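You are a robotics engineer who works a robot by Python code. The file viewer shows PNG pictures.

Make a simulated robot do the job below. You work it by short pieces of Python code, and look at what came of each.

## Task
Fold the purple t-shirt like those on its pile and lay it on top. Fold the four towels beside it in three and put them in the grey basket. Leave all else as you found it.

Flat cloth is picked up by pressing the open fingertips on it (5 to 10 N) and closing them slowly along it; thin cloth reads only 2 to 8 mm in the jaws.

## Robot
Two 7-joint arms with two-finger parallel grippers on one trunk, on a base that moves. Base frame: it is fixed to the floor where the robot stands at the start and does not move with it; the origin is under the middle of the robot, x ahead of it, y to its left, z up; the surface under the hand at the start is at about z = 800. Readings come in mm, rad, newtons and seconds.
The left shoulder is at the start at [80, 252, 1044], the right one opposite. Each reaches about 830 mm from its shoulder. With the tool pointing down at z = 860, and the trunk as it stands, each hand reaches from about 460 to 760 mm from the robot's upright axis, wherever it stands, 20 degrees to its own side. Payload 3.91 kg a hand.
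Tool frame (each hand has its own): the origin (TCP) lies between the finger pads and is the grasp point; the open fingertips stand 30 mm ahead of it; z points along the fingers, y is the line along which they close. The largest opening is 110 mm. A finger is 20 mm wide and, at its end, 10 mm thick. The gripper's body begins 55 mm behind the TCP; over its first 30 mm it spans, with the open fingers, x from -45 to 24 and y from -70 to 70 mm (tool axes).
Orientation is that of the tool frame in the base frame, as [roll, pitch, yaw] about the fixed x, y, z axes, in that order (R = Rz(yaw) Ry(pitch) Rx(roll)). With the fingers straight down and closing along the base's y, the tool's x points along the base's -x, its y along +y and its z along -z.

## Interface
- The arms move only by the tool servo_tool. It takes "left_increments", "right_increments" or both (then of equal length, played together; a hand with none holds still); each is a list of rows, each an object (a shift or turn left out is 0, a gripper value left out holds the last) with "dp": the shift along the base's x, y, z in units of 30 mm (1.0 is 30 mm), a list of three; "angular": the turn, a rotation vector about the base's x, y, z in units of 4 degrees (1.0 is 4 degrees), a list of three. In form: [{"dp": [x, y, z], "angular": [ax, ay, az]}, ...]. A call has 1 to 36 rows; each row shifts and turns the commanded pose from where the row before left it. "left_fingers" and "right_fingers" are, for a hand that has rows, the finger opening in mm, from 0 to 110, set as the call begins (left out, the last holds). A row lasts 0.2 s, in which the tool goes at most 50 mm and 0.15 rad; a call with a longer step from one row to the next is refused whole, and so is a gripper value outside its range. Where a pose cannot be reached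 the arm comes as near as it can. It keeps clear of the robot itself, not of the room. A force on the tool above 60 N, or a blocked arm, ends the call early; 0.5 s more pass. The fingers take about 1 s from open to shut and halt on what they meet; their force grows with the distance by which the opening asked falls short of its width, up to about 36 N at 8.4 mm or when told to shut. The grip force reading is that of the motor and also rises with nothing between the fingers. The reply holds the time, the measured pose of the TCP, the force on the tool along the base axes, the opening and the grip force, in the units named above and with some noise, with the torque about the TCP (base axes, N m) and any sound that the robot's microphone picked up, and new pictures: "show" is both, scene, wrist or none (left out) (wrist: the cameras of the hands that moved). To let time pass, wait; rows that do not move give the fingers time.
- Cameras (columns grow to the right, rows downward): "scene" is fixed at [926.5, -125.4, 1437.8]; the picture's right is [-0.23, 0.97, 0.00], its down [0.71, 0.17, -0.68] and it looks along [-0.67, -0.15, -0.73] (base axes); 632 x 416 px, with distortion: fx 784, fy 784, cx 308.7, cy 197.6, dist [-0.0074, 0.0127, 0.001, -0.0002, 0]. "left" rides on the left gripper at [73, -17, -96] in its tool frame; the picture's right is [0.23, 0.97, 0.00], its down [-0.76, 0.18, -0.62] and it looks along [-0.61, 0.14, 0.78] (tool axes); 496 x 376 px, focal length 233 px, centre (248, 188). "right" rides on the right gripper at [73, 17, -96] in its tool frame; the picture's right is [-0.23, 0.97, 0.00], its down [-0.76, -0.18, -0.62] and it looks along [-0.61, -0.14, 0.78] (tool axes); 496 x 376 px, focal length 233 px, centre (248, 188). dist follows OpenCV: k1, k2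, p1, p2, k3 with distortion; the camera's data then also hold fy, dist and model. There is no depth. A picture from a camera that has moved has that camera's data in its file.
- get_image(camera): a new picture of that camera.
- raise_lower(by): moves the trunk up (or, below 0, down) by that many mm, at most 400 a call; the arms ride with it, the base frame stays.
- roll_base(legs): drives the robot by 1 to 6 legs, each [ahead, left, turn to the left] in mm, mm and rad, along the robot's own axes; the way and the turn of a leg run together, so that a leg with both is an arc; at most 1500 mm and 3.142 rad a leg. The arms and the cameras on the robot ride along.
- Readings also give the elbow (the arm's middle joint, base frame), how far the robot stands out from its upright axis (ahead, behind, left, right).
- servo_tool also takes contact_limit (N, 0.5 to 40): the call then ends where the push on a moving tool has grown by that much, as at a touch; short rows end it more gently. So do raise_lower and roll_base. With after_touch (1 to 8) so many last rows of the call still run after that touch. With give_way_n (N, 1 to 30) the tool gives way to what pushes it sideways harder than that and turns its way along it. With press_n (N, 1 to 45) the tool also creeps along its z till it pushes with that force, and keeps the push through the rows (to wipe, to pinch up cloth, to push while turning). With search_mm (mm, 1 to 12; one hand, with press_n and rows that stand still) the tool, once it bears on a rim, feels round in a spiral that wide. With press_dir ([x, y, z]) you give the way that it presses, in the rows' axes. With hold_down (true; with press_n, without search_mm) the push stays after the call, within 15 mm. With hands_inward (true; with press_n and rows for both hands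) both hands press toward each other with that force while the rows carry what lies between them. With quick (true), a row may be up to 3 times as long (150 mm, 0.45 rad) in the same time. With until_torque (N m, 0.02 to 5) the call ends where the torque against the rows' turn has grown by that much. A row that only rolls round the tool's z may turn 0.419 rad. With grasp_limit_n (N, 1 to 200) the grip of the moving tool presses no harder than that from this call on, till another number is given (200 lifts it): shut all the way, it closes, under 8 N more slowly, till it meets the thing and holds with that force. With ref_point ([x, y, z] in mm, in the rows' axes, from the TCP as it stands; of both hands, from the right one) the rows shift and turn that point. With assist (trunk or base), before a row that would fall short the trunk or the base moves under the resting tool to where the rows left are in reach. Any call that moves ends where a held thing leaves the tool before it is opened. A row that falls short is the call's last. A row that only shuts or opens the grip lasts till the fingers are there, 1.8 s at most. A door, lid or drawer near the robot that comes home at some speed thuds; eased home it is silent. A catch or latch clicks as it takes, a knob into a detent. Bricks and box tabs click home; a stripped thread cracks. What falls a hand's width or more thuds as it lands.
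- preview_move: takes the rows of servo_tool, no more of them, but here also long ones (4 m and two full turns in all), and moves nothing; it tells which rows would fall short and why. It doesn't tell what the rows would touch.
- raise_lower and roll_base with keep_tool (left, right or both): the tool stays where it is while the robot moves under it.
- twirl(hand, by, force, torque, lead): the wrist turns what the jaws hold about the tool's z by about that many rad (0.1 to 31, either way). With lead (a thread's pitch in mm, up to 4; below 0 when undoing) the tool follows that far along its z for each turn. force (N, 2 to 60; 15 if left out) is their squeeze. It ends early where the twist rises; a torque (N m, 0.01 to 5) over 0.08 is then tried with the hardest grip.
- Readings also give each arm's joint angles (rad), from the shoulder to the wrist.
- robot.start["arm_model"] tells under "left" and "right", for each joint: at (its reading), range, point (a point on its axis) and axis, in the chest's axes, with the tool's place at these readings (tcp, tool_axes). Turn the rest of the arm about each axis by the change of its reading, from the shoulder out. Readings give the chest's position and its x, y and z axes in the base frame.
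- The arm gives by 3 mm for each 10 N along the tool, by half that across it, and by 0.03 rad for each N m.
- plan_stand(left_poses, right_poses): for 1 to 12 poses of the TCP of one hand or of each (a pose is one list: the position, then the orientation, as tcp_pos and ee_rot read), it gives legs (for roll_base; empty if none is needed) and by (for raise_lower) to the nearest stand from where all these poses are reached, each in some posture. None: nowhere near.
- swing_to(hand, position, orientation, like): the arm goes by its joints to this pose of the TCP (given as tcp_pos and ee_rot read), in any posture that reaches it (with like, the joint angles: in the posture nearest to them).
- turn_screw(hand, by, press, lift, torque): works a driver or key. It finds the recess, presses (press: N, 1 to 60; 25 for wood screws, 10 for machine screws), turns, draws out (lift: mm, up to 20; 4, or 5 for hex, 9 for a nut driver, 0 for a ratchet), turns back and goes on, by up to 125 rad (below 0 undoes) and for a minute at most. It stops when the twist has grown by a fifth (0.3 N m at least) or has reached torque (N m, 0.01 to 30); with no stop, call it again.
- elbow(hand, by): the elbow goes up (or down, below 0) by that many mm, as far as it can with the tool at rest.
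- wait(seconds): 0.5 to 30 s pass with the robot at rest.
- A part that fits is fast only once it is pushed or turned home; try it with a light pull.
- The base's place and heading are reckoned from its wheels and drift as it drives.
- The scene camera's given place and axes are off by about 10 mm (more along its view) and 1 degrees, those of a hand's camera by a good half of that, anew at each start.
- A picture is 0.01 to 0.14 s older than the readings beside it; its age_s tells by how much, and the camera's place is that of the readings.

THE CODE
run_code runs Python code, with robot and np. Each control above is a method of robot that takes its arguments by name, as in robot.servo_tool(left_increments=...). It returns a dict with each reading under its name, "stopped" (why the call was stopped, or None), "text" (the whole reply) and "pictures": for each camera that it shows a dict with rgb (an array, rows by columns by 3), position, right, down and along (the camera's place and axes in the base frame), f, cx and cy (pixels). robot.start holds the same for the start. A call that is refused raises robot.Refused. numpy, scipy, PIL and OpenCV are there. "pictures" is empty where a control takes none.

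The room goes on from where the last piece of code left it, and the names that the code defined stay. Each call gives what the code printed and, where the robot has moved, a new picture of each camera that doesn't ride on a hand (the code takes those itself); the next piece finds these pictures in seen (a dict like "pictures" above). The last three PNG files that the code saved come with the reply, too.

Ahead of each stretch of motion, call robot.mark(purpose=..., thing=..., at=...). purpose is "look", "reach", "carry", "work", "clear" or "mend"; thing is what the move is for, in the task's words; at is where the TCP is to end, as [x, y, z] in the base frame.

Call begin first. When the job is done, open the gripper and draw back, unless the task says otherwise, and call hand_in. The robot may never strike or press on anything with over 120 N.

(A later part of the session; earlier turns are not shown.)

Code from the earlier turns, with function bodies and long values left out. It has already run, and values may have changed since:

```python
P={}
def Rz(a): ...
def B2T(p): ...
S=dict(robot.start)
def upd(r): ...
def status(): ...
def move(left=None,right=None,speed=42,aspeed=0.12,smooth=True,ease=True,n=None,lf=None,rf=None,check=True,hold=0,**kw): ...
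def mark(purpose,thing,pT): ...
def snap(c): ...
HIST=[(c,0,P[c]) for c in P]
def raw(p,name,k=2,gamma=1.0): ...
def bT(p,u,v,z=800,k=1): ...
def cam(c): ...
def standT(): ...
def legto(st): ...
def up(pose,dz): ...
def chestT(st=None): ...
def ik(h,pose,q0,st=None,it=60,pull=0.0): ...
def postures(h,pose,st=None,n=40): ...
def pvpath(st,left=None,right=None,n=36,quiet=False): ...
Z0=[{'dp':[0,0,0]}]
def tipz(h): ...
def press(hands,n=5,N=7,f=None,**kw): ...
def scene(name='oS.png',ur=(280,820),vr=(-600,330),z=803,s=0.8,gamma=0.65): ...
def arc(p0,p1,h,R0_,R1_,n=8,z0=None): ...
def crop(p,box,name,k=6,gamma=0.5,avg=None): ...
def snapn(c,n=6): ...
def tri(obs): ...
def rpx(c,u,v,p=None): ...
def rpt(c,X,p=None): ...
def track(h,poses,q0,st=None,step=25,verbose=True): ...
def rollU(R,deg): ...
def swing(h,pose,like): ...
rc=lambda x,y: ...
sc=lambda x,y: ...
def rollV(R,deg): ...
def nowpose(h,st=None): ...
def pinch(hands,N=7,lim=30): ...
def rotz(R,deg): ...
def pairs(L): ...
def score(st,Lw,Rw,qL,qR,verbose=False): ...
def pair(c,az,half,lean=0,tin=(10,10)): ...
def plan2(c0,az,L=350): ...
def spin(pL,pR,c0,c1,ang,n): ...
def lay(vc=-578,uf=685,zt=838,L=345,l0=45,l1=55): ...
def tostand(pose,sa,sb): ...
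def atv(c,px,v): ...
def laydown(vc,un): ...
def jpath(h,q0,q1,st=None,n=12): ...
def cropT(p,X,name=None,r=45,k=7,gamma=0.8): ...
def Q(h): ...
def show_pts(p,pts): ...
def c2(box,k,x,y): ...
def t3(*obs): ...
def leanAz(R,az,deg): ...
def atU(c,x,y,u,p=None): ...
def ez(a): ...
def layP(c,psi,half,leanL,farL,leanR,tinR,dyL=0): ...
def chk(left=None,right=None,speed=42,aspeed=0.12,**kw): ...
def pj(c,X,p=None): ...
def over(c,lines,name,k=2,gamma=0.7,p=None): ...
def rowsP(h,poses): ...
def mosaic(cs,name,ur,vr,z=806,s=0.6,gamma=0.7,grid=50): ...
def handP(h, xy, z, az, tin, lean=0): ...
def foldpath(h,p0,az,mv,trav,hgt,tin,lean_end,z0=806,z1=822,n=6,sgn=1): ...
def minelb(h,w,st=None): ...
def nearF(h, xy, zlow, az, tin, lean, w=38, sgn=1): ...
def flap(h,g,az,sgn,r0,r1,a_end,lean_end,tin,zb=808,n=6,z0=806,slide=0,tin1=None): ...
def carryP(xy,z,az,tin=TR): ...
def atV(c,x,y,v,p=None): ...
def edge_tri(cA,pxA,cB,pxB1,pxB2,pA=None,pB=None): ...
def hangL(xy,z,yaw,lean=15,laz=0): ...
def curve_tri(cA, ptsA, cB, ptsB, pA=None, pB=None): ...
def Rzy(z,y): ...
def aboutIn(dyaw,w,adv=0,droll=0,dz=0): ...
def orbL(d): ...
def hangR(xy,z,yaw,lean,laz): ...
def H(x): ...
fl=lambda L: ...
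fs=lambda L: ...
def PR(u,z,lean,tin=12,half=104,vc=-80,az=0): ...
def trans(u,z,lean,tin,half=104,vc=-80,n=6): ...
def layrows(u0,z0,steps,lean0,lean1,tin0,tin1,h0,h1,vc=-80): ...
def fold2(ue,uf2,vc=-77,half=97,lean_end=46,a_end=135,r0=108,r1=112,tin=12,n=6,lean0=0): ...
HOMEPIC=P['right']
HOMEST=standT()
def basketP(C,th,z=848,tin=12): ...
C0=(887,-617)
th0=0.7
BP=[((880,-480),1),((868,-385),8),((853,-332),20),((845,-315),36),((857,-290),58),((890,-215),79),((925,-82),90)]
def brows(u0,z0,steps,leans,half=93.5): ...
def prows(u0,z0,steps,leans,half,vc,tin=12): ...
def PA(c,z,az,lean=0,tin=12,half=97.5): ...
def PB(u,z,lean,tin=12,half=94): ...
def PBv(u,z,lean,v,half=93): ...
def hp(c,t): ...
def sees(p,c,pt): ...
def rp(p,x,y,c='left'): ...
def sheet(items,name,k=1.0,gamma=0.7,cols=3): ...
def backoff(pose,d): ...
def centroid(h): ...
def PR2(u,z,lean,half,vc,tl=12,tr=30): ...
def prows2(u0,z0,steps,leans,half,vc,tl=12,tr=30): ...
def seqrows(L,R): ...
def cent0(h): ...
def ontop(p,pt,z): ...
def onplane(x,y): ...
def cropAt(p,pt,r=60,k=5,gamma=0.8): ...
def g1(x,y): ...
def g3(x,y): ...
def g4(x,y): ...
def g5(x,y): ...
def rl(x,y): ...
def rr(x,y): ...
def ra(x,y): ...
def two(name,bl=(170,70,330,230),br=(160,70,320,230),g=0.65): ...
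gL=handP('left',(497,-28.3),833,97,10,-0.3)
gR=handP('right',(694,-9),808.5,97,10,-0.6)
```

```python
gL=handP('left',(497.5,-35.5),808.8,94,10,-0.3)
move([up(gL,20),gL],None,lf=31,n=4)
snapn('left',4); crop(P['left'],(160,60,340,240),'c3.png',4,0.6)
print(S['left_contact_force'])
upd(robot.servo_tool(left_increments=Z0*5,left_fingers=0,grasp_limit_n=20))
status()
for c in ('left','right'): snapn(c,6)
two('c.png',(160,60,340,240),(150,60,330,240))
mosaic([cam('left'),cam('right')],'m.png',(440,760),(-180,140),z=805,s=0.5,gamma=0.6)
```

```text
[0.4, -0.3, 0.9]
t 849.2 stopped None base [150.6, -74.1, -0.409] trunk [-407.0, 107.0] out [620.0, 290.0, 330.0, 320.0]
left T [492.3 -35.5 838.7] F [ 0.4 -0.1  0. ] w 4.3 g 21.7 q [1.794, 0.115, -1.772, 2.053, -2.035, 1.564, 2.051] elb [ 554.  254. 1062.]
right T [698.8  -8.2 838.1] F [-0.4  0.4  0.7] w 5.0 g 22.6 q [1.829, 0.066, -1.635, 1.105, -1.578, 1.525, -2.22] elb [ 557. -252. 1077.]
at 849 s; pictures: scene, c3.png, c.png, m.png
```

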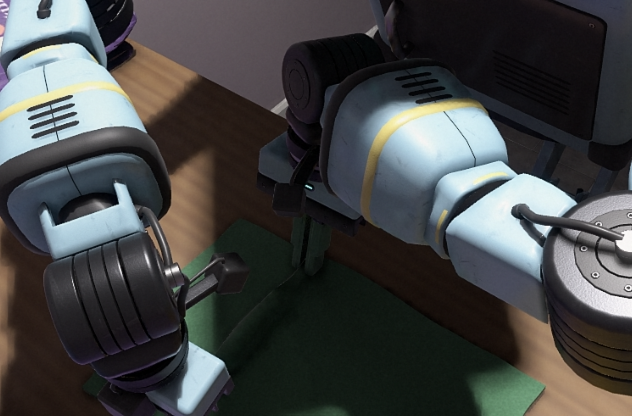

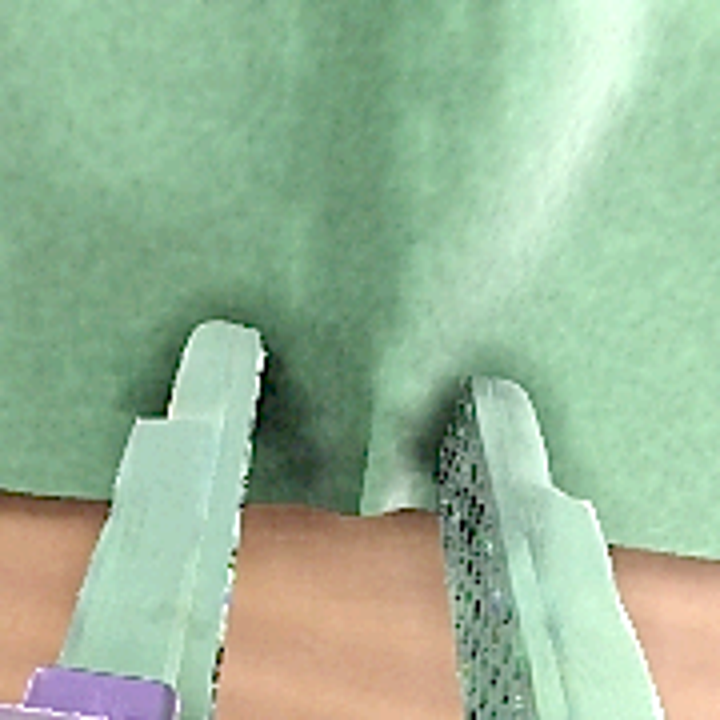

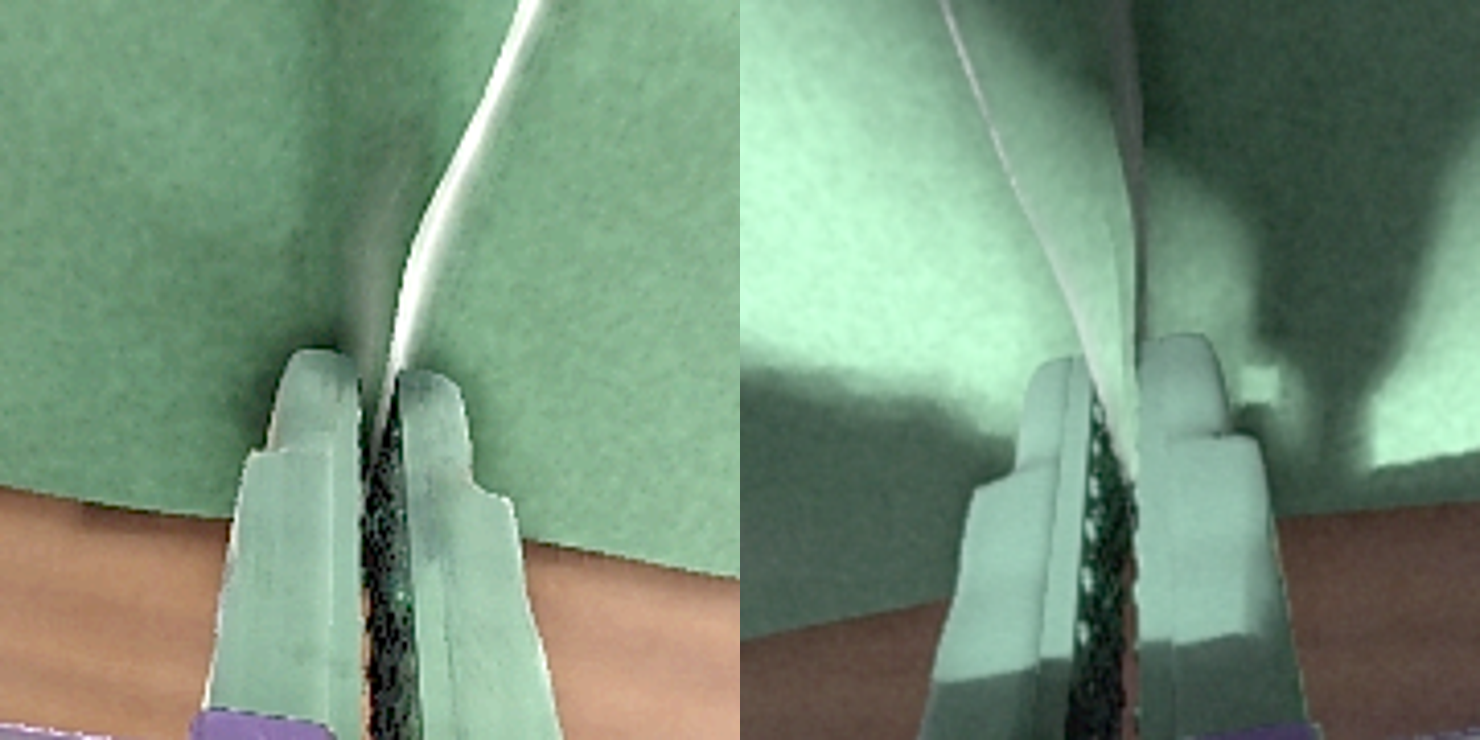

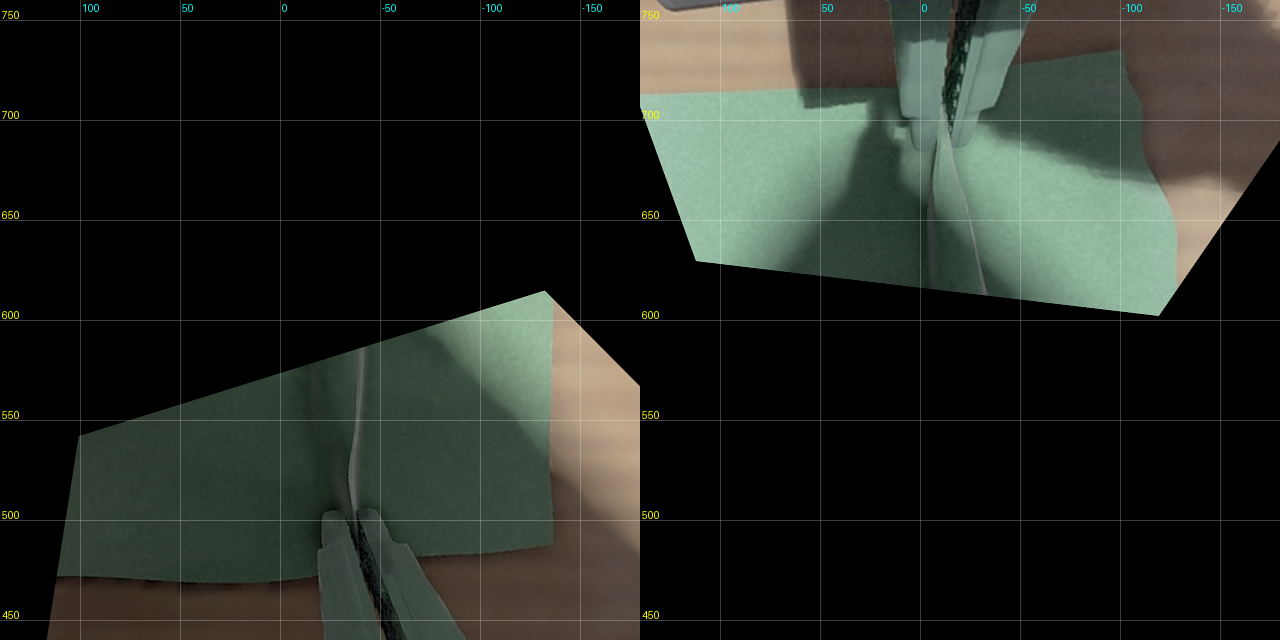

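```python
def low(pp,dz): return (pp[0],up(pp[1],-dz))
wp=[low(PA((597,-21),850,95,0,10,98.3),3),low(PA((606,-15),955,75,0,11,97.3),6),low(PA((630,-10),1077,40,2,12,96.3),7),low(PA((660,-10),1163,0,5,12,95.3),7)]
wL=[w[0] for w in wp]; wR=[w[1] for w in wp]
print(chk(wL,wR,speed=36,aspeed=0.11))
mark('work','green towel',wL[-1][0])
move(wL,wR,speed=36,aspeed=0.11)
status(); print(tipz('left'),tipz('right'))
for c in ('left','right','scene'): snap(c)
sheet([('left',S['time_s']),('right',S['time_s'])],'c.png',1.4,0.6,2); raw(P['scene'],'s.png',2,0.6)
```

```text
every row is in reach
t 853.3 stopped None base [150.6, -74.1, -0.409] trunk [-407.0, 107.0] out [540.0, 290.0, 460.0, 470.0]
left T [ 657.6   92.2 1191.7] F [ 0.2 -0.1 -0.4] w 4.3 g 21.6 q [2.321, 0.503, -1.26, 1.613, -1.274, 1.773, -0.368] elb [ 519.  381. 1241.]
right T [ 657.8 -111.  1184.8] F [-0.3  0.3 -0.5] w 5.0 g 22.6 q [2.386, 0.538, -1.372, 1.634, -1.22, 1.695, -0.391] elb [ 510. -404. 1255.]
[ 660.06423685   86.01943779 1162.46174064] [ 660.33803804 -104.78487377 1155.55915817]
at 853 s; pictures: scene, c.png, s.png
```

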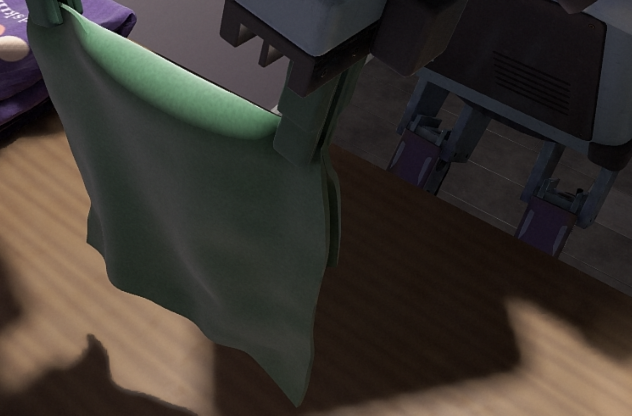

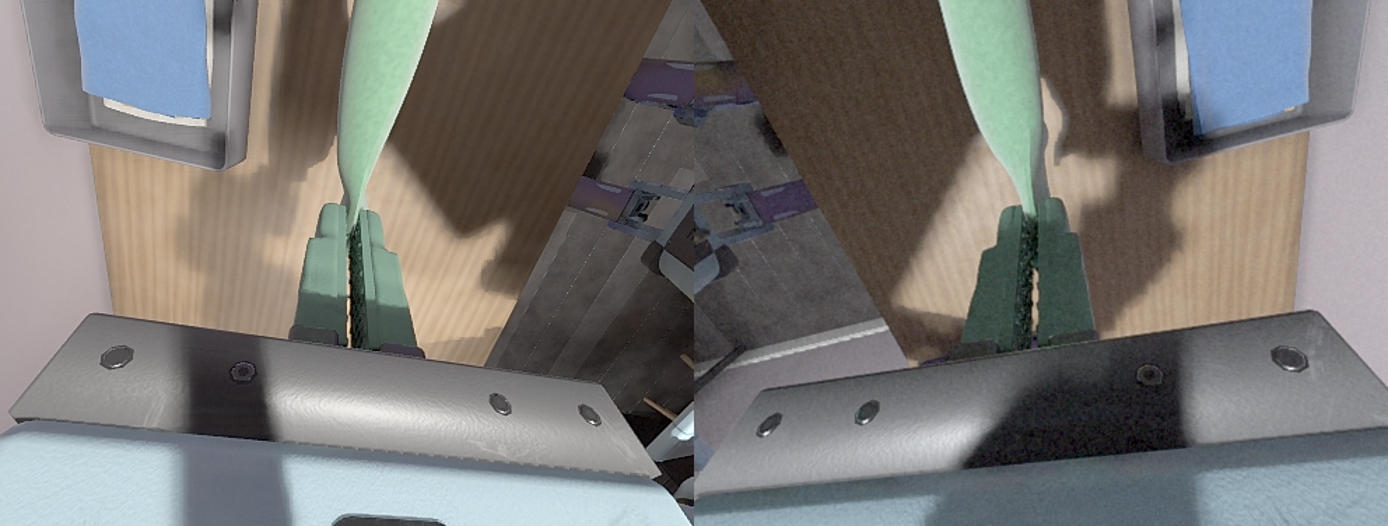

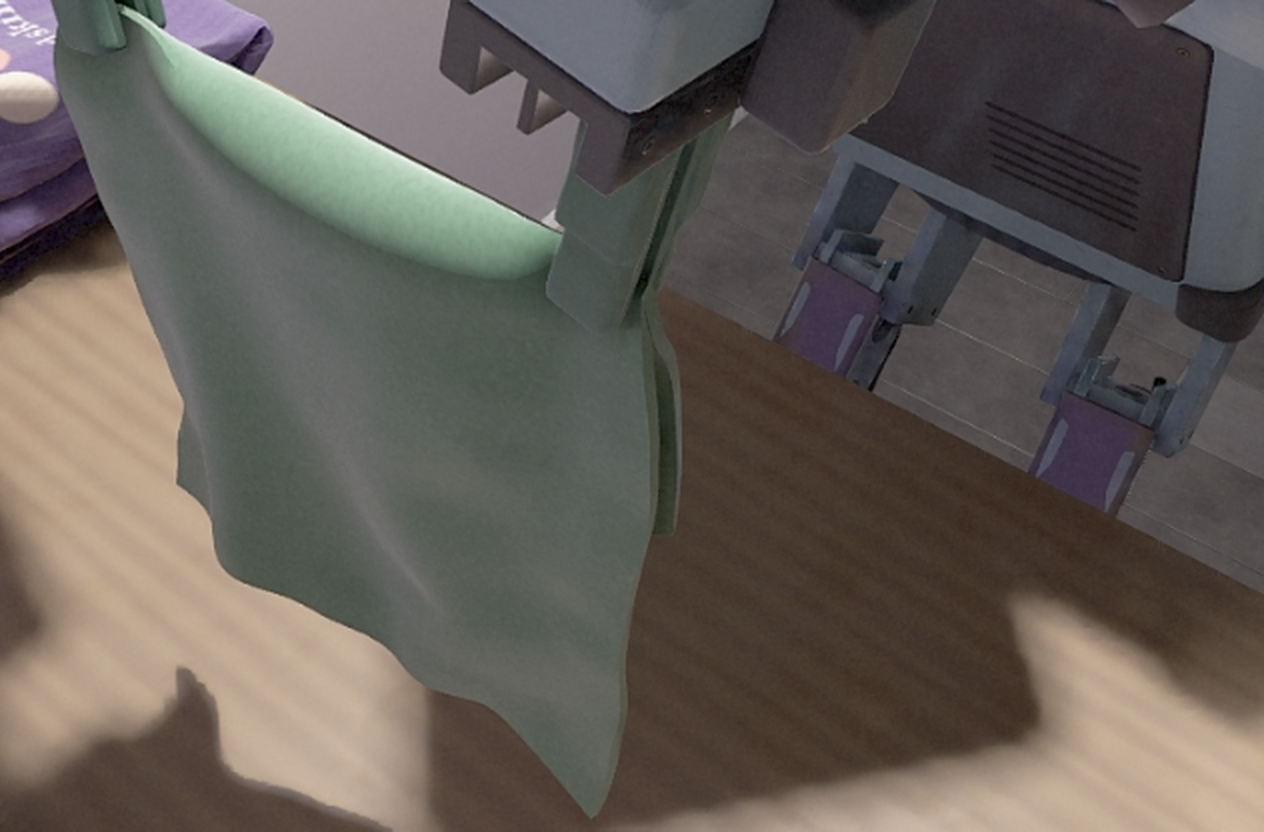

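```python
sc=cam('scene')
def atZ(x,y,z):
    o_,d=rpx('scene',x/2,y/2); return (o_+d*(z-o_[2])/d[2]).round(0)
for x,y in [(177,484),(225,570),(380,640),(495,708),(593,818)]: print((x,y),atZ(x,y,912),atZ(x,y,922))
print('short',atV('scene',675/2,535/2,104),atU('scene',675/2,535/2,655))
mark('carry','green towel',(736,90,1190))
upd(robot.roll_base(legs=[legto((245,-10,0))])); print(S['stopped'],standT()); print(tipz('left'),tipz('right'))
for c in ('left','right'): snapn(c,3)
mosaic([cam('left'),cam('right')],'m.png',(780,1070),(-220,200),z=860,s=0.6,gamma=0.7)
mosaic([cam('left'),hp('left',782)],'m2.png',(830,1030),(20,140),z=860,s=0.25,gamma=0.7,grid=20)
mosaic([cam('right'),hp('right',782)],'m3.png',(830,1030),(-180,-60),z=860,s=0.25,gamma=0.7,grid=20)
print(B2T(cam('left')['position']),B2T(hp('left',782)['position']))
```

```text
(177, 484) [ 656. -153.  912.] [ 660. -145.  922.]
(225, 570) [ 675. -102.  912.] [679. -95. 922.]
(380, 640) [662. -28. 912.] [666. -23. 922.]
(495, 708) [658.  28. 912.] [662.  33. 922.]
(593, 818) [672.  87. 912.] [676.  90. 922.]
short [ 655.  104. 1075.] [ 655.  104. 1076.]
None (np.float64(249.52297811711412), np.float64(-7.091078307717506), np.float64(0.18061773817549745))
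[ 735.43495781   82.02068159 1162.39038031] [ 736.10804801 -108.25986866 1155.85915817]
[ 744.02364304   35.77752314 1305.17513982] [ 845.90400484   40.7307475  1129.09763111]
at 855 s; pictures: scene, m.png, m2.png, m3.png
```

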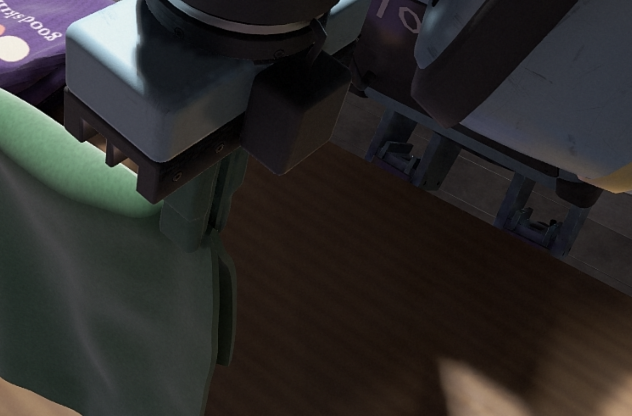

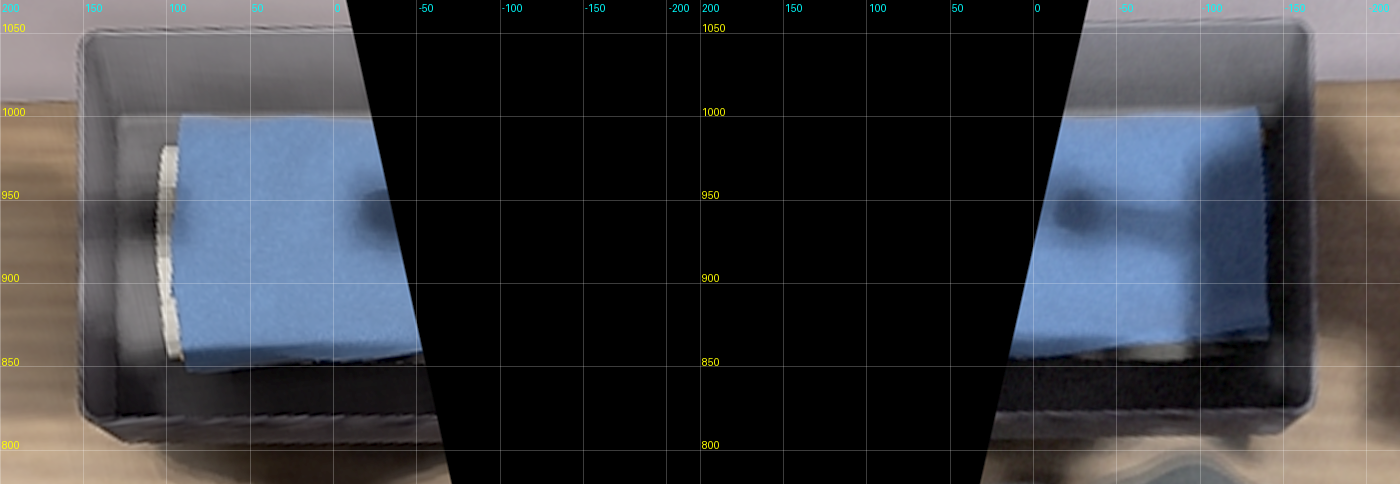

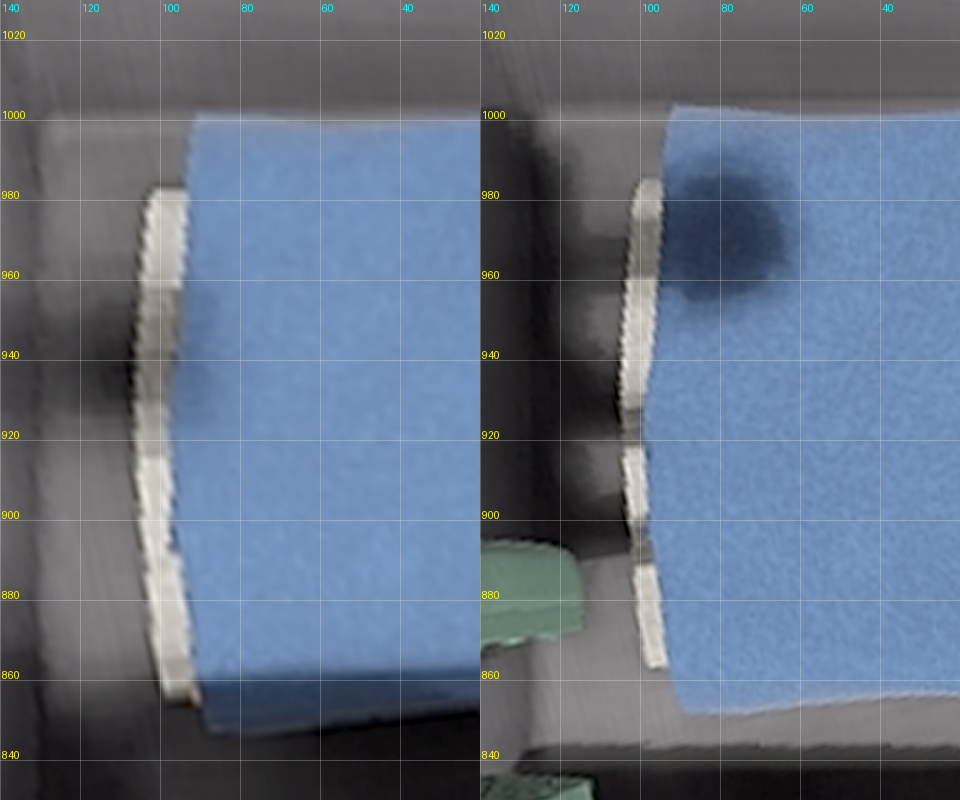

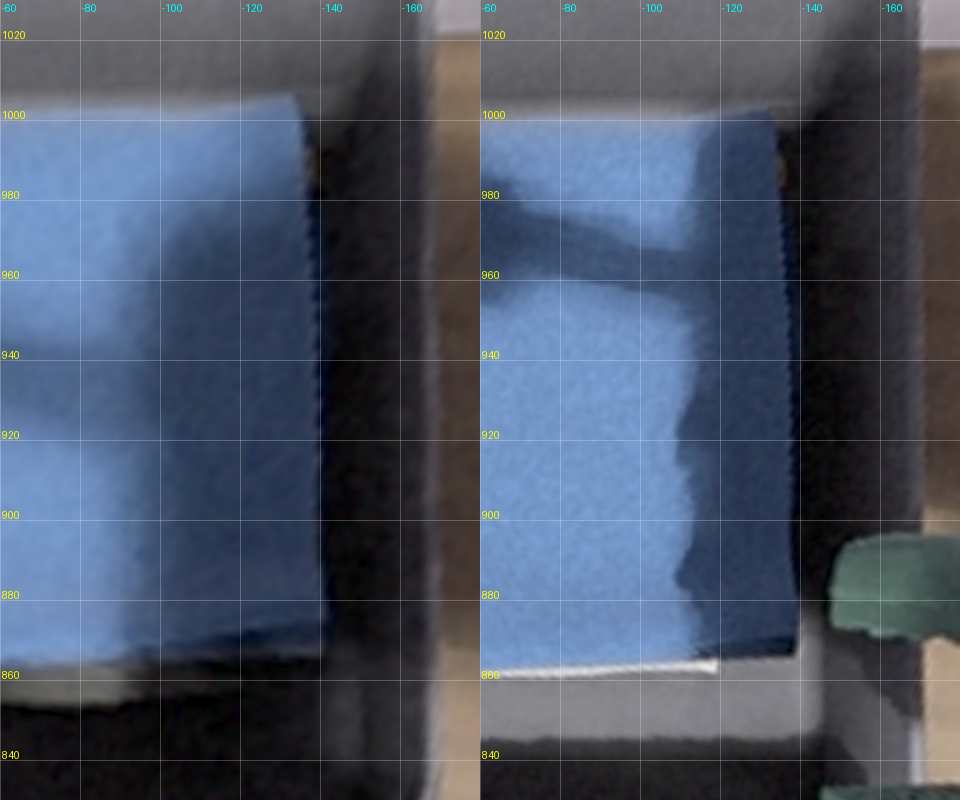

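```python
VB=-3; ST=859
w=[low(PB(795,1158,5,half=96),7),low(PB(842,1147,5,half=96.5),7),low(PB(858,ST+276,5,half=96.7),7)]
wL=[x[0] for x in w]; wR=[x[1] for x in w]
print(chk(wL,wR,speed=20))
mark('carry','green towel',wL[-1][0])
move(wL,wR,speed=20,hold=3)
status(); print(tipz('left'),tipz('right'))
for c in ('left','right'): snap(c)
sheet([('left',S['time_s']),('right',S['time_s'])],'c.png',1.5,0.7,2)
def brows2(u0,z0,steps,leans,half,dzr,vs):
    u,z=u0,z0; L=[];R=[]
    for (du,dz),ln,v in zip(steps,leans,vs):
        u+=du; z+=dz; a_,b_=low(PBv(u,z,ln,v,half),dzr); L.append(a_); R.append(b_)
    return seqrows(L,R),L,R
rows,L_,R_=brows2(858,ST+276,[(31,-20),(36,-41),(30,-42),(20,-35),(9,-18)],[6,10,15,19,22],96,7,[-3,-3,-5,-9,-12])
print(robot.preview_move(**rows)['text'])
```

```text
every row is in reach
t 860.0 stopped None base [226.2, -106.1, -0.407] trunk [-407.0, 107.0] out [670.0, 290.0, 410.0, 400.0]
left T [ 856.4   99.6 1163.7] F [ 0.3 -1.1 -0.6] w 4.3 g 22.2 q [2.271, 0.325, -1.325, 1.079, -1.426, 1.751, -0.763] elb [ 620.  321. 1230.]
right T [ 856.9 -105.8 1156.2] F [-0.3  1.4 -0.5] w 5.0 g 22.9 q [2.309, 0.302, -1.426, 1.065, -1.351, 1.688, -0.757] elb [ 618. -333. 1239.]
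[ 859.01626086   93.30474104 1134.47317762] [ 859.31371602  -99.55920478 1126.96026799]
every row is in reach
at 861 s; pictures: scene, c.png
```

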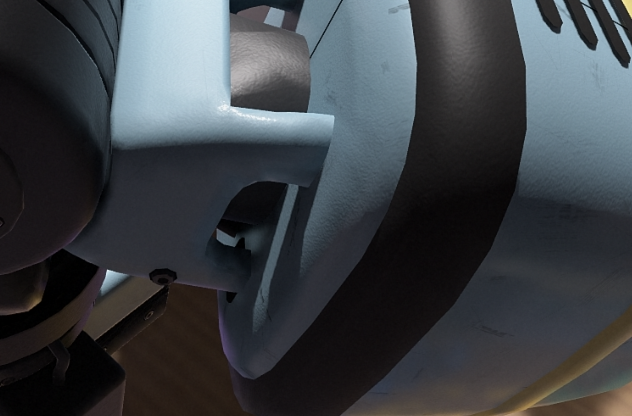

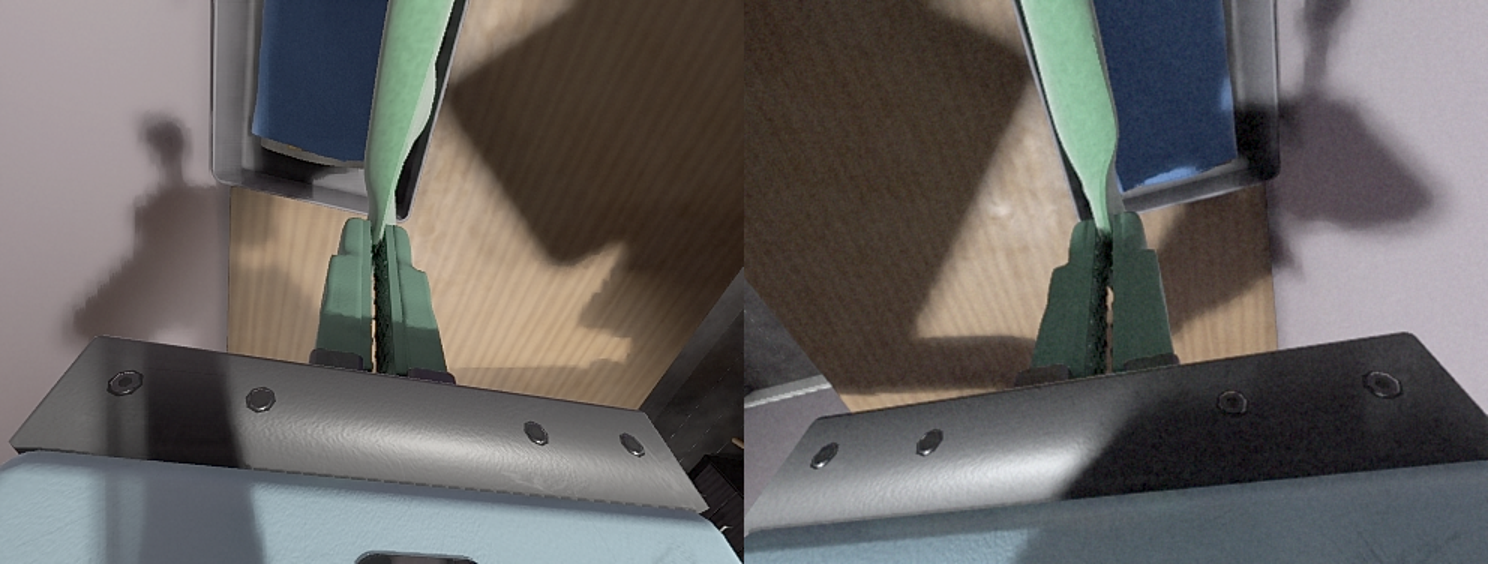

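```python
rows,L_,R_=brows2(858,ST+276,[(31,-20),(36,-41),(30,-42),(20,-35),(9,-18)],[6,10,15,19,22],95.7,7,[-3,-3,-5,-9,-12])
mark('work','green towel',L_[-1][0])
upd(robot.servo_tool(**rows,quick=True)); print(S['stopped'])
status(); print(tipz('left'),tipz('right'))
for c in ('left','right'): snapn(c,3); HIST.append((c,S['time_s'],P[c]))
sheet([('left',S['time_s']),('right',S['time_s'])],'c.png',1.5,0.8,2)
mosaic([cam('left'),cam('right')],'m.png',(800,1060),(-200,180),z=863,s=0.55,gamma=0.8)
```

```text
None
t 862.1 stopped None base [226.2, -106.1, -0.407] trunk [-407.0, 107.0] out [760.0, 290.0, 370.0, 370.0]
left T [ 973.    89.5 1006.8] F [ 0.1 -1.8 -0.5] w 4.3 g 21.5 q [2.032, 0.215, -1.436, 0.843, -1.703, 1.246, -0.984] elb [ 639.  284. 1150.]
right T [ 972.3 -113.6  999.6] F [-0.3  1.4 -0.5] w 5.0 g 21.9 q [2.056, 0.23, -1.527, 0.857, -1.627, 1.194, -0.983] elb [ 637. -309. 1155.]
[983.93107284  83.2987126  979.55803829] [ 983.27468411 -107.23889157  972.39604473]
at 862 s; pictures: scene, c.png, m.png
```

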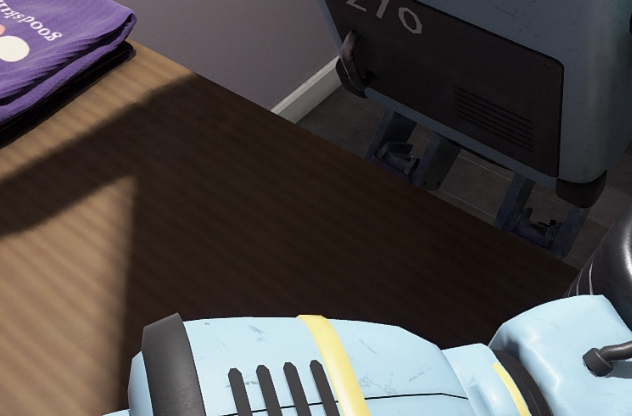

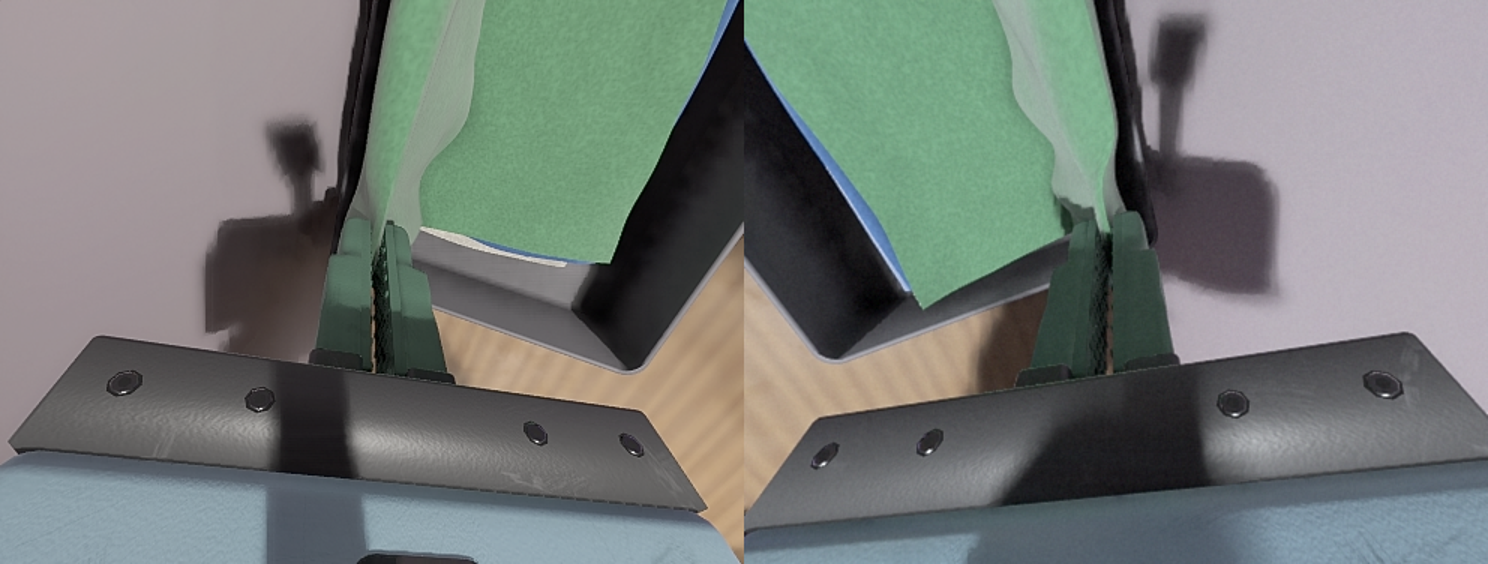

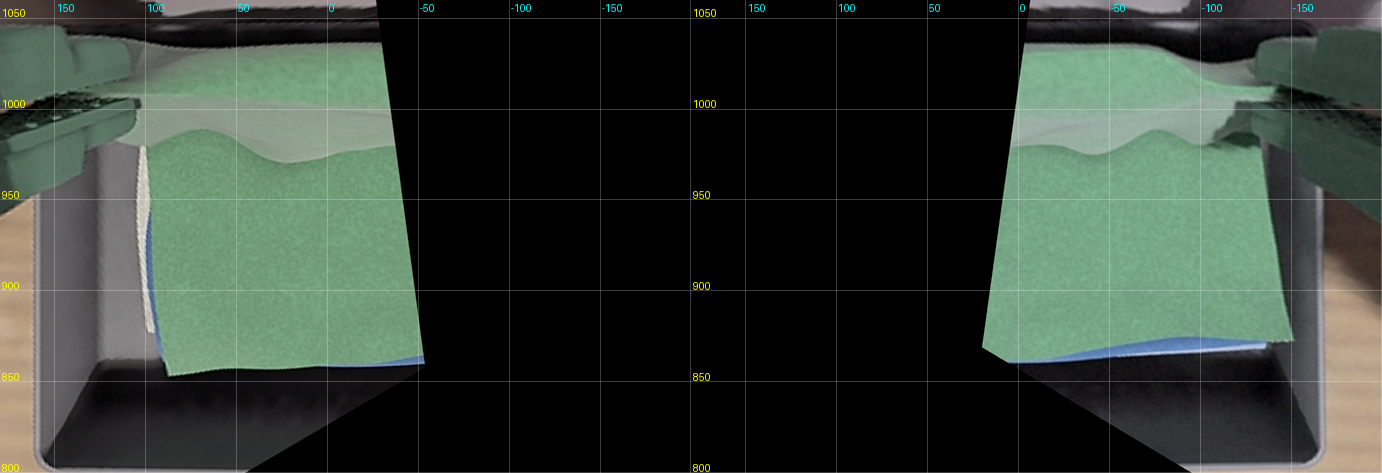

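```python
vs=[-13,-16,-19,-22,-23]
wL=[handP('left',(u,v+94.8),z,0,12,l) for (u,z,l),v in zip([(972,965,24),(945,955,26),(914,932,29),(893,905,32),(885,897,34)],vs)]
wR=[handP('right',(u,v-94.8),z,0,12,l) for (u,z,l),v in zip([(973,958,24),(949,948,26),(921,926,29),(902,900,32),(895,892,34)],vs)]
print(chk(wL,wR,speed=24))
mark('work','green towel',wL[-1][0])
move(wL,wR,speed=24,hold=1)
status(); print(tipz('left'),tipz('right'))
for c in ('left','right'): snapn(c,4); HIST.append((c,S['time_s'],P[c]))
sheet([('left',S['time_s']),('right',S['time_s'])],'c.png',1.5,0.8,2)
mosaic([cam('left'),cam('right')],'m.png',(800,1060),(-200,180),z=877,s=0.55,gamma=0.9)
```

```text
every row is in reach
t 864.9 stopped None base [226.2, -106.1, -0.407] trunk [-407.0, 107.0] out [660.0, 290.0, 460.0, 480.0]
left T [868.1  78.3 920.8] F [ 0.2 -1.  -0.1] w 4.3 g 21.4 q [1.895, 0.524, -1.602, 1.648, -2.175, 1.059, -0.353] elb [ 608.  382. 1105.]
right T [ 878.2 -124.6  916. ] F [-0.   0.9 -0.4] w 5.0 g 22.0 q [1.96, 0.564, -1.7, 1.625, -2.117, 0.967, -0.375] elb [ 602. -414. 1122.]
[884.42312158  72.10011418 896.4404067 ] [ 894.67915548 -118.48925709  891.6696362 ]
at 865 s; pictures: scene, c.png, m.png
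```

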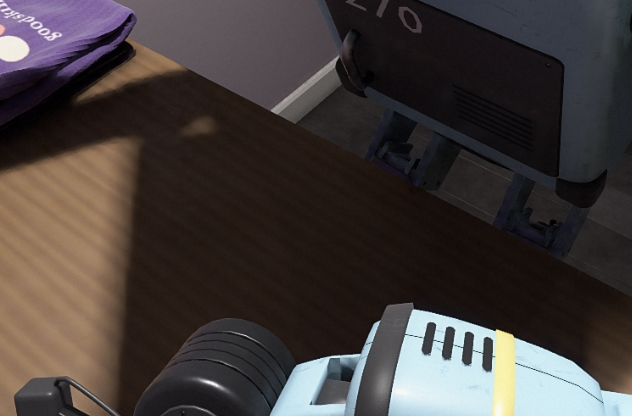

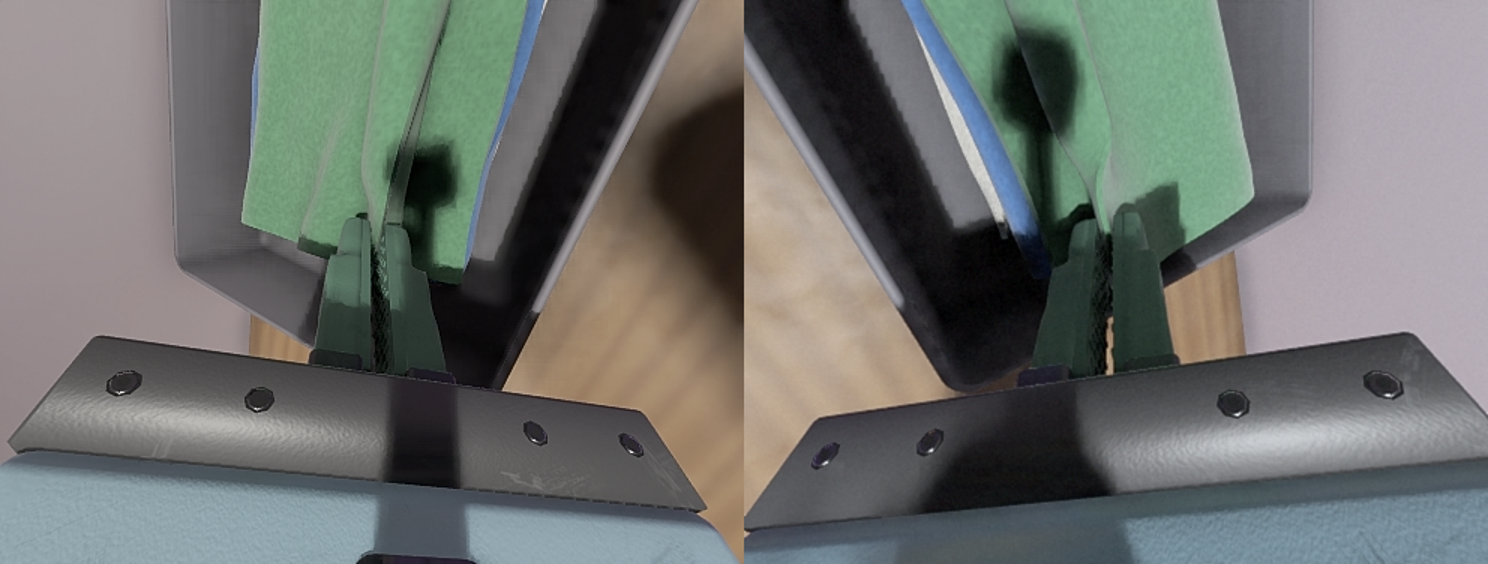

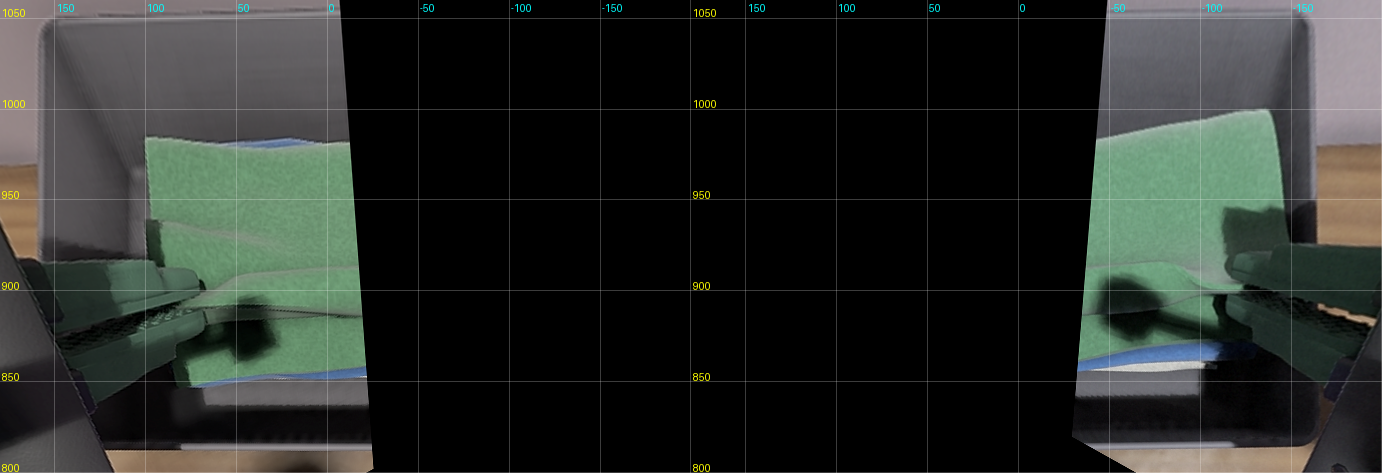

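```python
mark('clear','green towel',PBv(880,985,14,-17,95)[0][0])
a0=handP('left',(880,72),896,0,12,34); b0=handP('right',(892,-118),892,0,12,34)
upd(robot.servo_tool(**seqrows([a0],[b0])))
L=[a0]*3+[handP('left',(876,72),905,0,12,33),handP('left',(874,72),916,0,12,31)]
R=[b0]*3+[handP('right',(886,-118),901,0,12,33),handP('right',(882,-118),914,0,12,31)]
upd(robot.servo_tool(**seqrows(L,R),left_fingers=18,right_fingers=20))
for c in ('left','right'): snapn(c,4); HIST.append((c,S['time_s'],P[c]))
sheet([('left',S['time_s']),('right',S['time_s'])],'c.png',1.5,0.8,2)
mosaic([cam('left'),cam('right')],'m.png',(800,1060),(-200,180),z=877,s=0.55,gamma=0.9)
```

```text
at 867 s; pictures: scene, c.png, m.png
```

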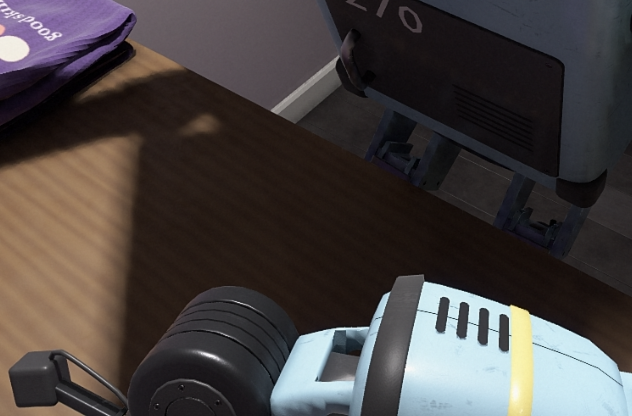

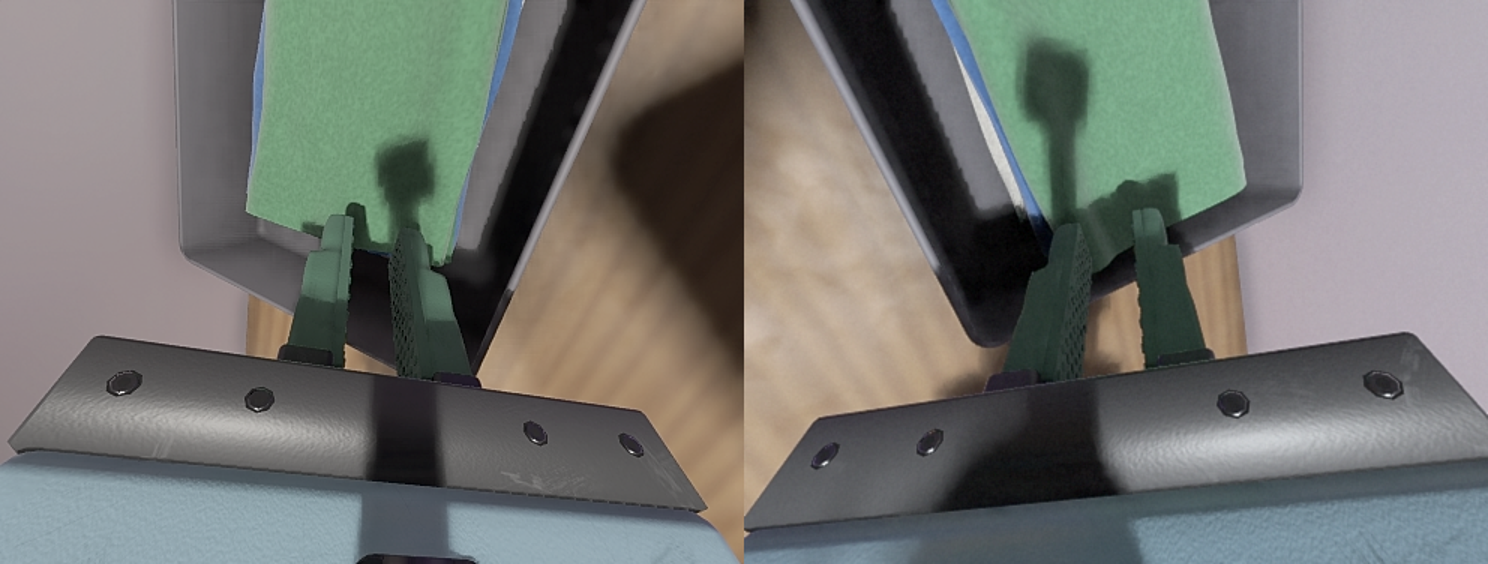

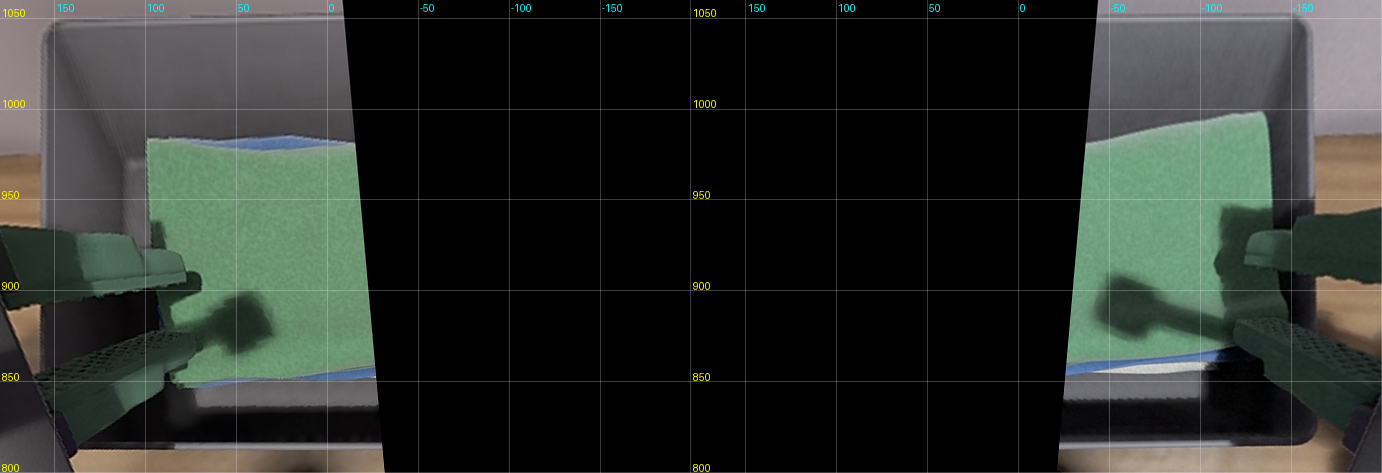

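```python
print(type(HOMEPIC), HOMEPIC.keys() if isinstance(HOMEPIC,dict) else len(HOMEPIC), HOMEST, C0, th0, BP)
print('wall',bT(cam('left'),249,300,802,1.5),bT(cam('left'),247,335,802,1.5),bT(cam('right'),1237-744,250,802,1.5),bT(cam('right'),1245-744,335,802,1.5))
hpz=HOMEPIC if 'rgb' in HOMEPIC else None
if hpz is not None:
    print(B2T(hpz['position']))
    raw(hpz,'l.png',2,0.7)
    mosaic([hpz],'m.png',(650,1100),(-800,-400),z=882,s=0.6,gamma=0.7)
path_=[((925,-82),90),((890,-215),79),((857,-290),58),((845,-315),36),((853,-332),20),((868,-385),8),((878,-480),1),((882,-610),0.7)]
def corners(C,th): return np.array([np.array(C)+(Rz(np.radians(th))@[a*156,b*113,0])[:2] for a in(1,-1) for b in(1,-1)])
Cn=(927.5,-8.5)
full=[(Cn,90)]+path_
for (c1,t1),(c2,t2) in zip(full[:-1],full[1:]):
    K=np.concatenate([corners(np.array(c1)*(1-s)+np.array(c2)*s,t1*(1-s)+t2*s) for s in np.linspace(0,1,11)])
    print(c2,t2,'max u',K[:,0].max().round(0),'min u at v<-400',K[K[:,1]<-400,0].min().round(0) if (K[:,1]<-400).any() else None,'min v',K[:,1].min().round(0))
track('right',[nowpose('right'),basketP(Cn,90,905)]+[basketP(c,t,849) for c,t in full],Q('right'));
```

```text
<class 'dict'> dict_keys(['position', 'right', 'down', 'along', 'f', 'cx', 'cy', 'age_s', 'rgb']) (np.float64(241.16753320255842), np.float64(-81.16662447701566), np.float64(0.295209297201659)) (887, -617) 0.7 [((880, -480), 1), ((868, -385), 8), ((853, -332), 20), ((845, -315), 36), ((857, -290), 58), ((890, -215), 79), ((925, -82), 90)]
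wall [1043.21083612  223.63485681  802.        ] [1041.71375224  267.65807713  802.        ] [1059.71279818 -220.37131121  802.        ] [1060.95620026 -323.62874725  802.        ]
[ 924.18034732 -517.94201956 1071.5       ]
(925, -82) 90 max u 1040.0 min u at v<-400 None min v -238.0
(890, -215) 79 max u 1038.0 min u at v<-400 None min v -390.0
(857, -290) 58 max u 1036.0 min u at v<-400 870.0 min v -482.0
(845, -315) 36 max u 1040.0 min u at v<-400 785.0 min v -498.0
(853, -332) 20 max u 1040.0 min u at v<-400 745.0 min v -498.0
(868, -385) 8 max u 1039.0 min u at v<-400 729.0 min v -519.0
(878, -480) 1 max u 1038.0 min u at v<-400 724.0 min v -596.0
(882, -610) 0.7 max u 1039.0 min u at v<-400 721.0 min v -725.0
  [ 2.    0.58 -1.67  1.66 -2.03  1.02 -0.41] err 0 elb [ 600. -420. 1134.] wr [ 770. -165. 1097.]
  [ 1.99  0.22 -1.59  1.27 -1.49  1.35 -0.53] err 0 elb [ 637. -306. 1133.] wr [ 816.  -54. 1120.]
  [ 1.91  0.21 -1.64  1.24 -1.54  1.27 -0.55] err 0 elb [ 635. -302. 1104.] wr [ 816.  -54. 1064.]
  [ 1.91  0.4  -1.64  1.39 -1.54  1.27 -0.61] err 0 elb [ 621. -366. 1106.] wr [ 813. -128. 1064.]
  [ 1.91  0.75 -1.65  1.68 -1.58  1.23 -0.46] err 0 elb [ 569. -466. 1113.] wr [ 771. -239. 1064.]
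  [ 1.92  0.88 -1.67  1.83 -1.67  1.2  -0.06] err 0 elb [ 539. -500. 1116.] wr [ 738. -270. 1064.]
  [ 1.92  0.83 -1.67  1.81 -1.76  1.22  0.38] err 0 elb [ 551. -488. 1116.] wr [ 742. -251. 1064.]
  [ 1.92  0.75 -1.66  1.68 -1.79  1.24  0.61] err 0 elb [ 567. -468. 1114.] wr [ 772. -242. 1064.]
  [ 1.92  0.75 -1.65  1.51 -1.77  1.24  0.65] err 0 elb [ 567. -468. 1115.] wr [ 807. -281. 1064.]
  [ 1.91  0.83 -1.64  1.33 -1.71  1.22  0.51] err 0 elb [ 550. -488. 1115.] wr [ 830. -369. 1064.]
  [ 1.89  0.91 -1.6   1.04 -1.6   1.2   0.12] err 0 elb [ 530. -508. 1113.] wr [ 835. -499. 1064.]
at 867 s; pictures: l.png, m.png
```

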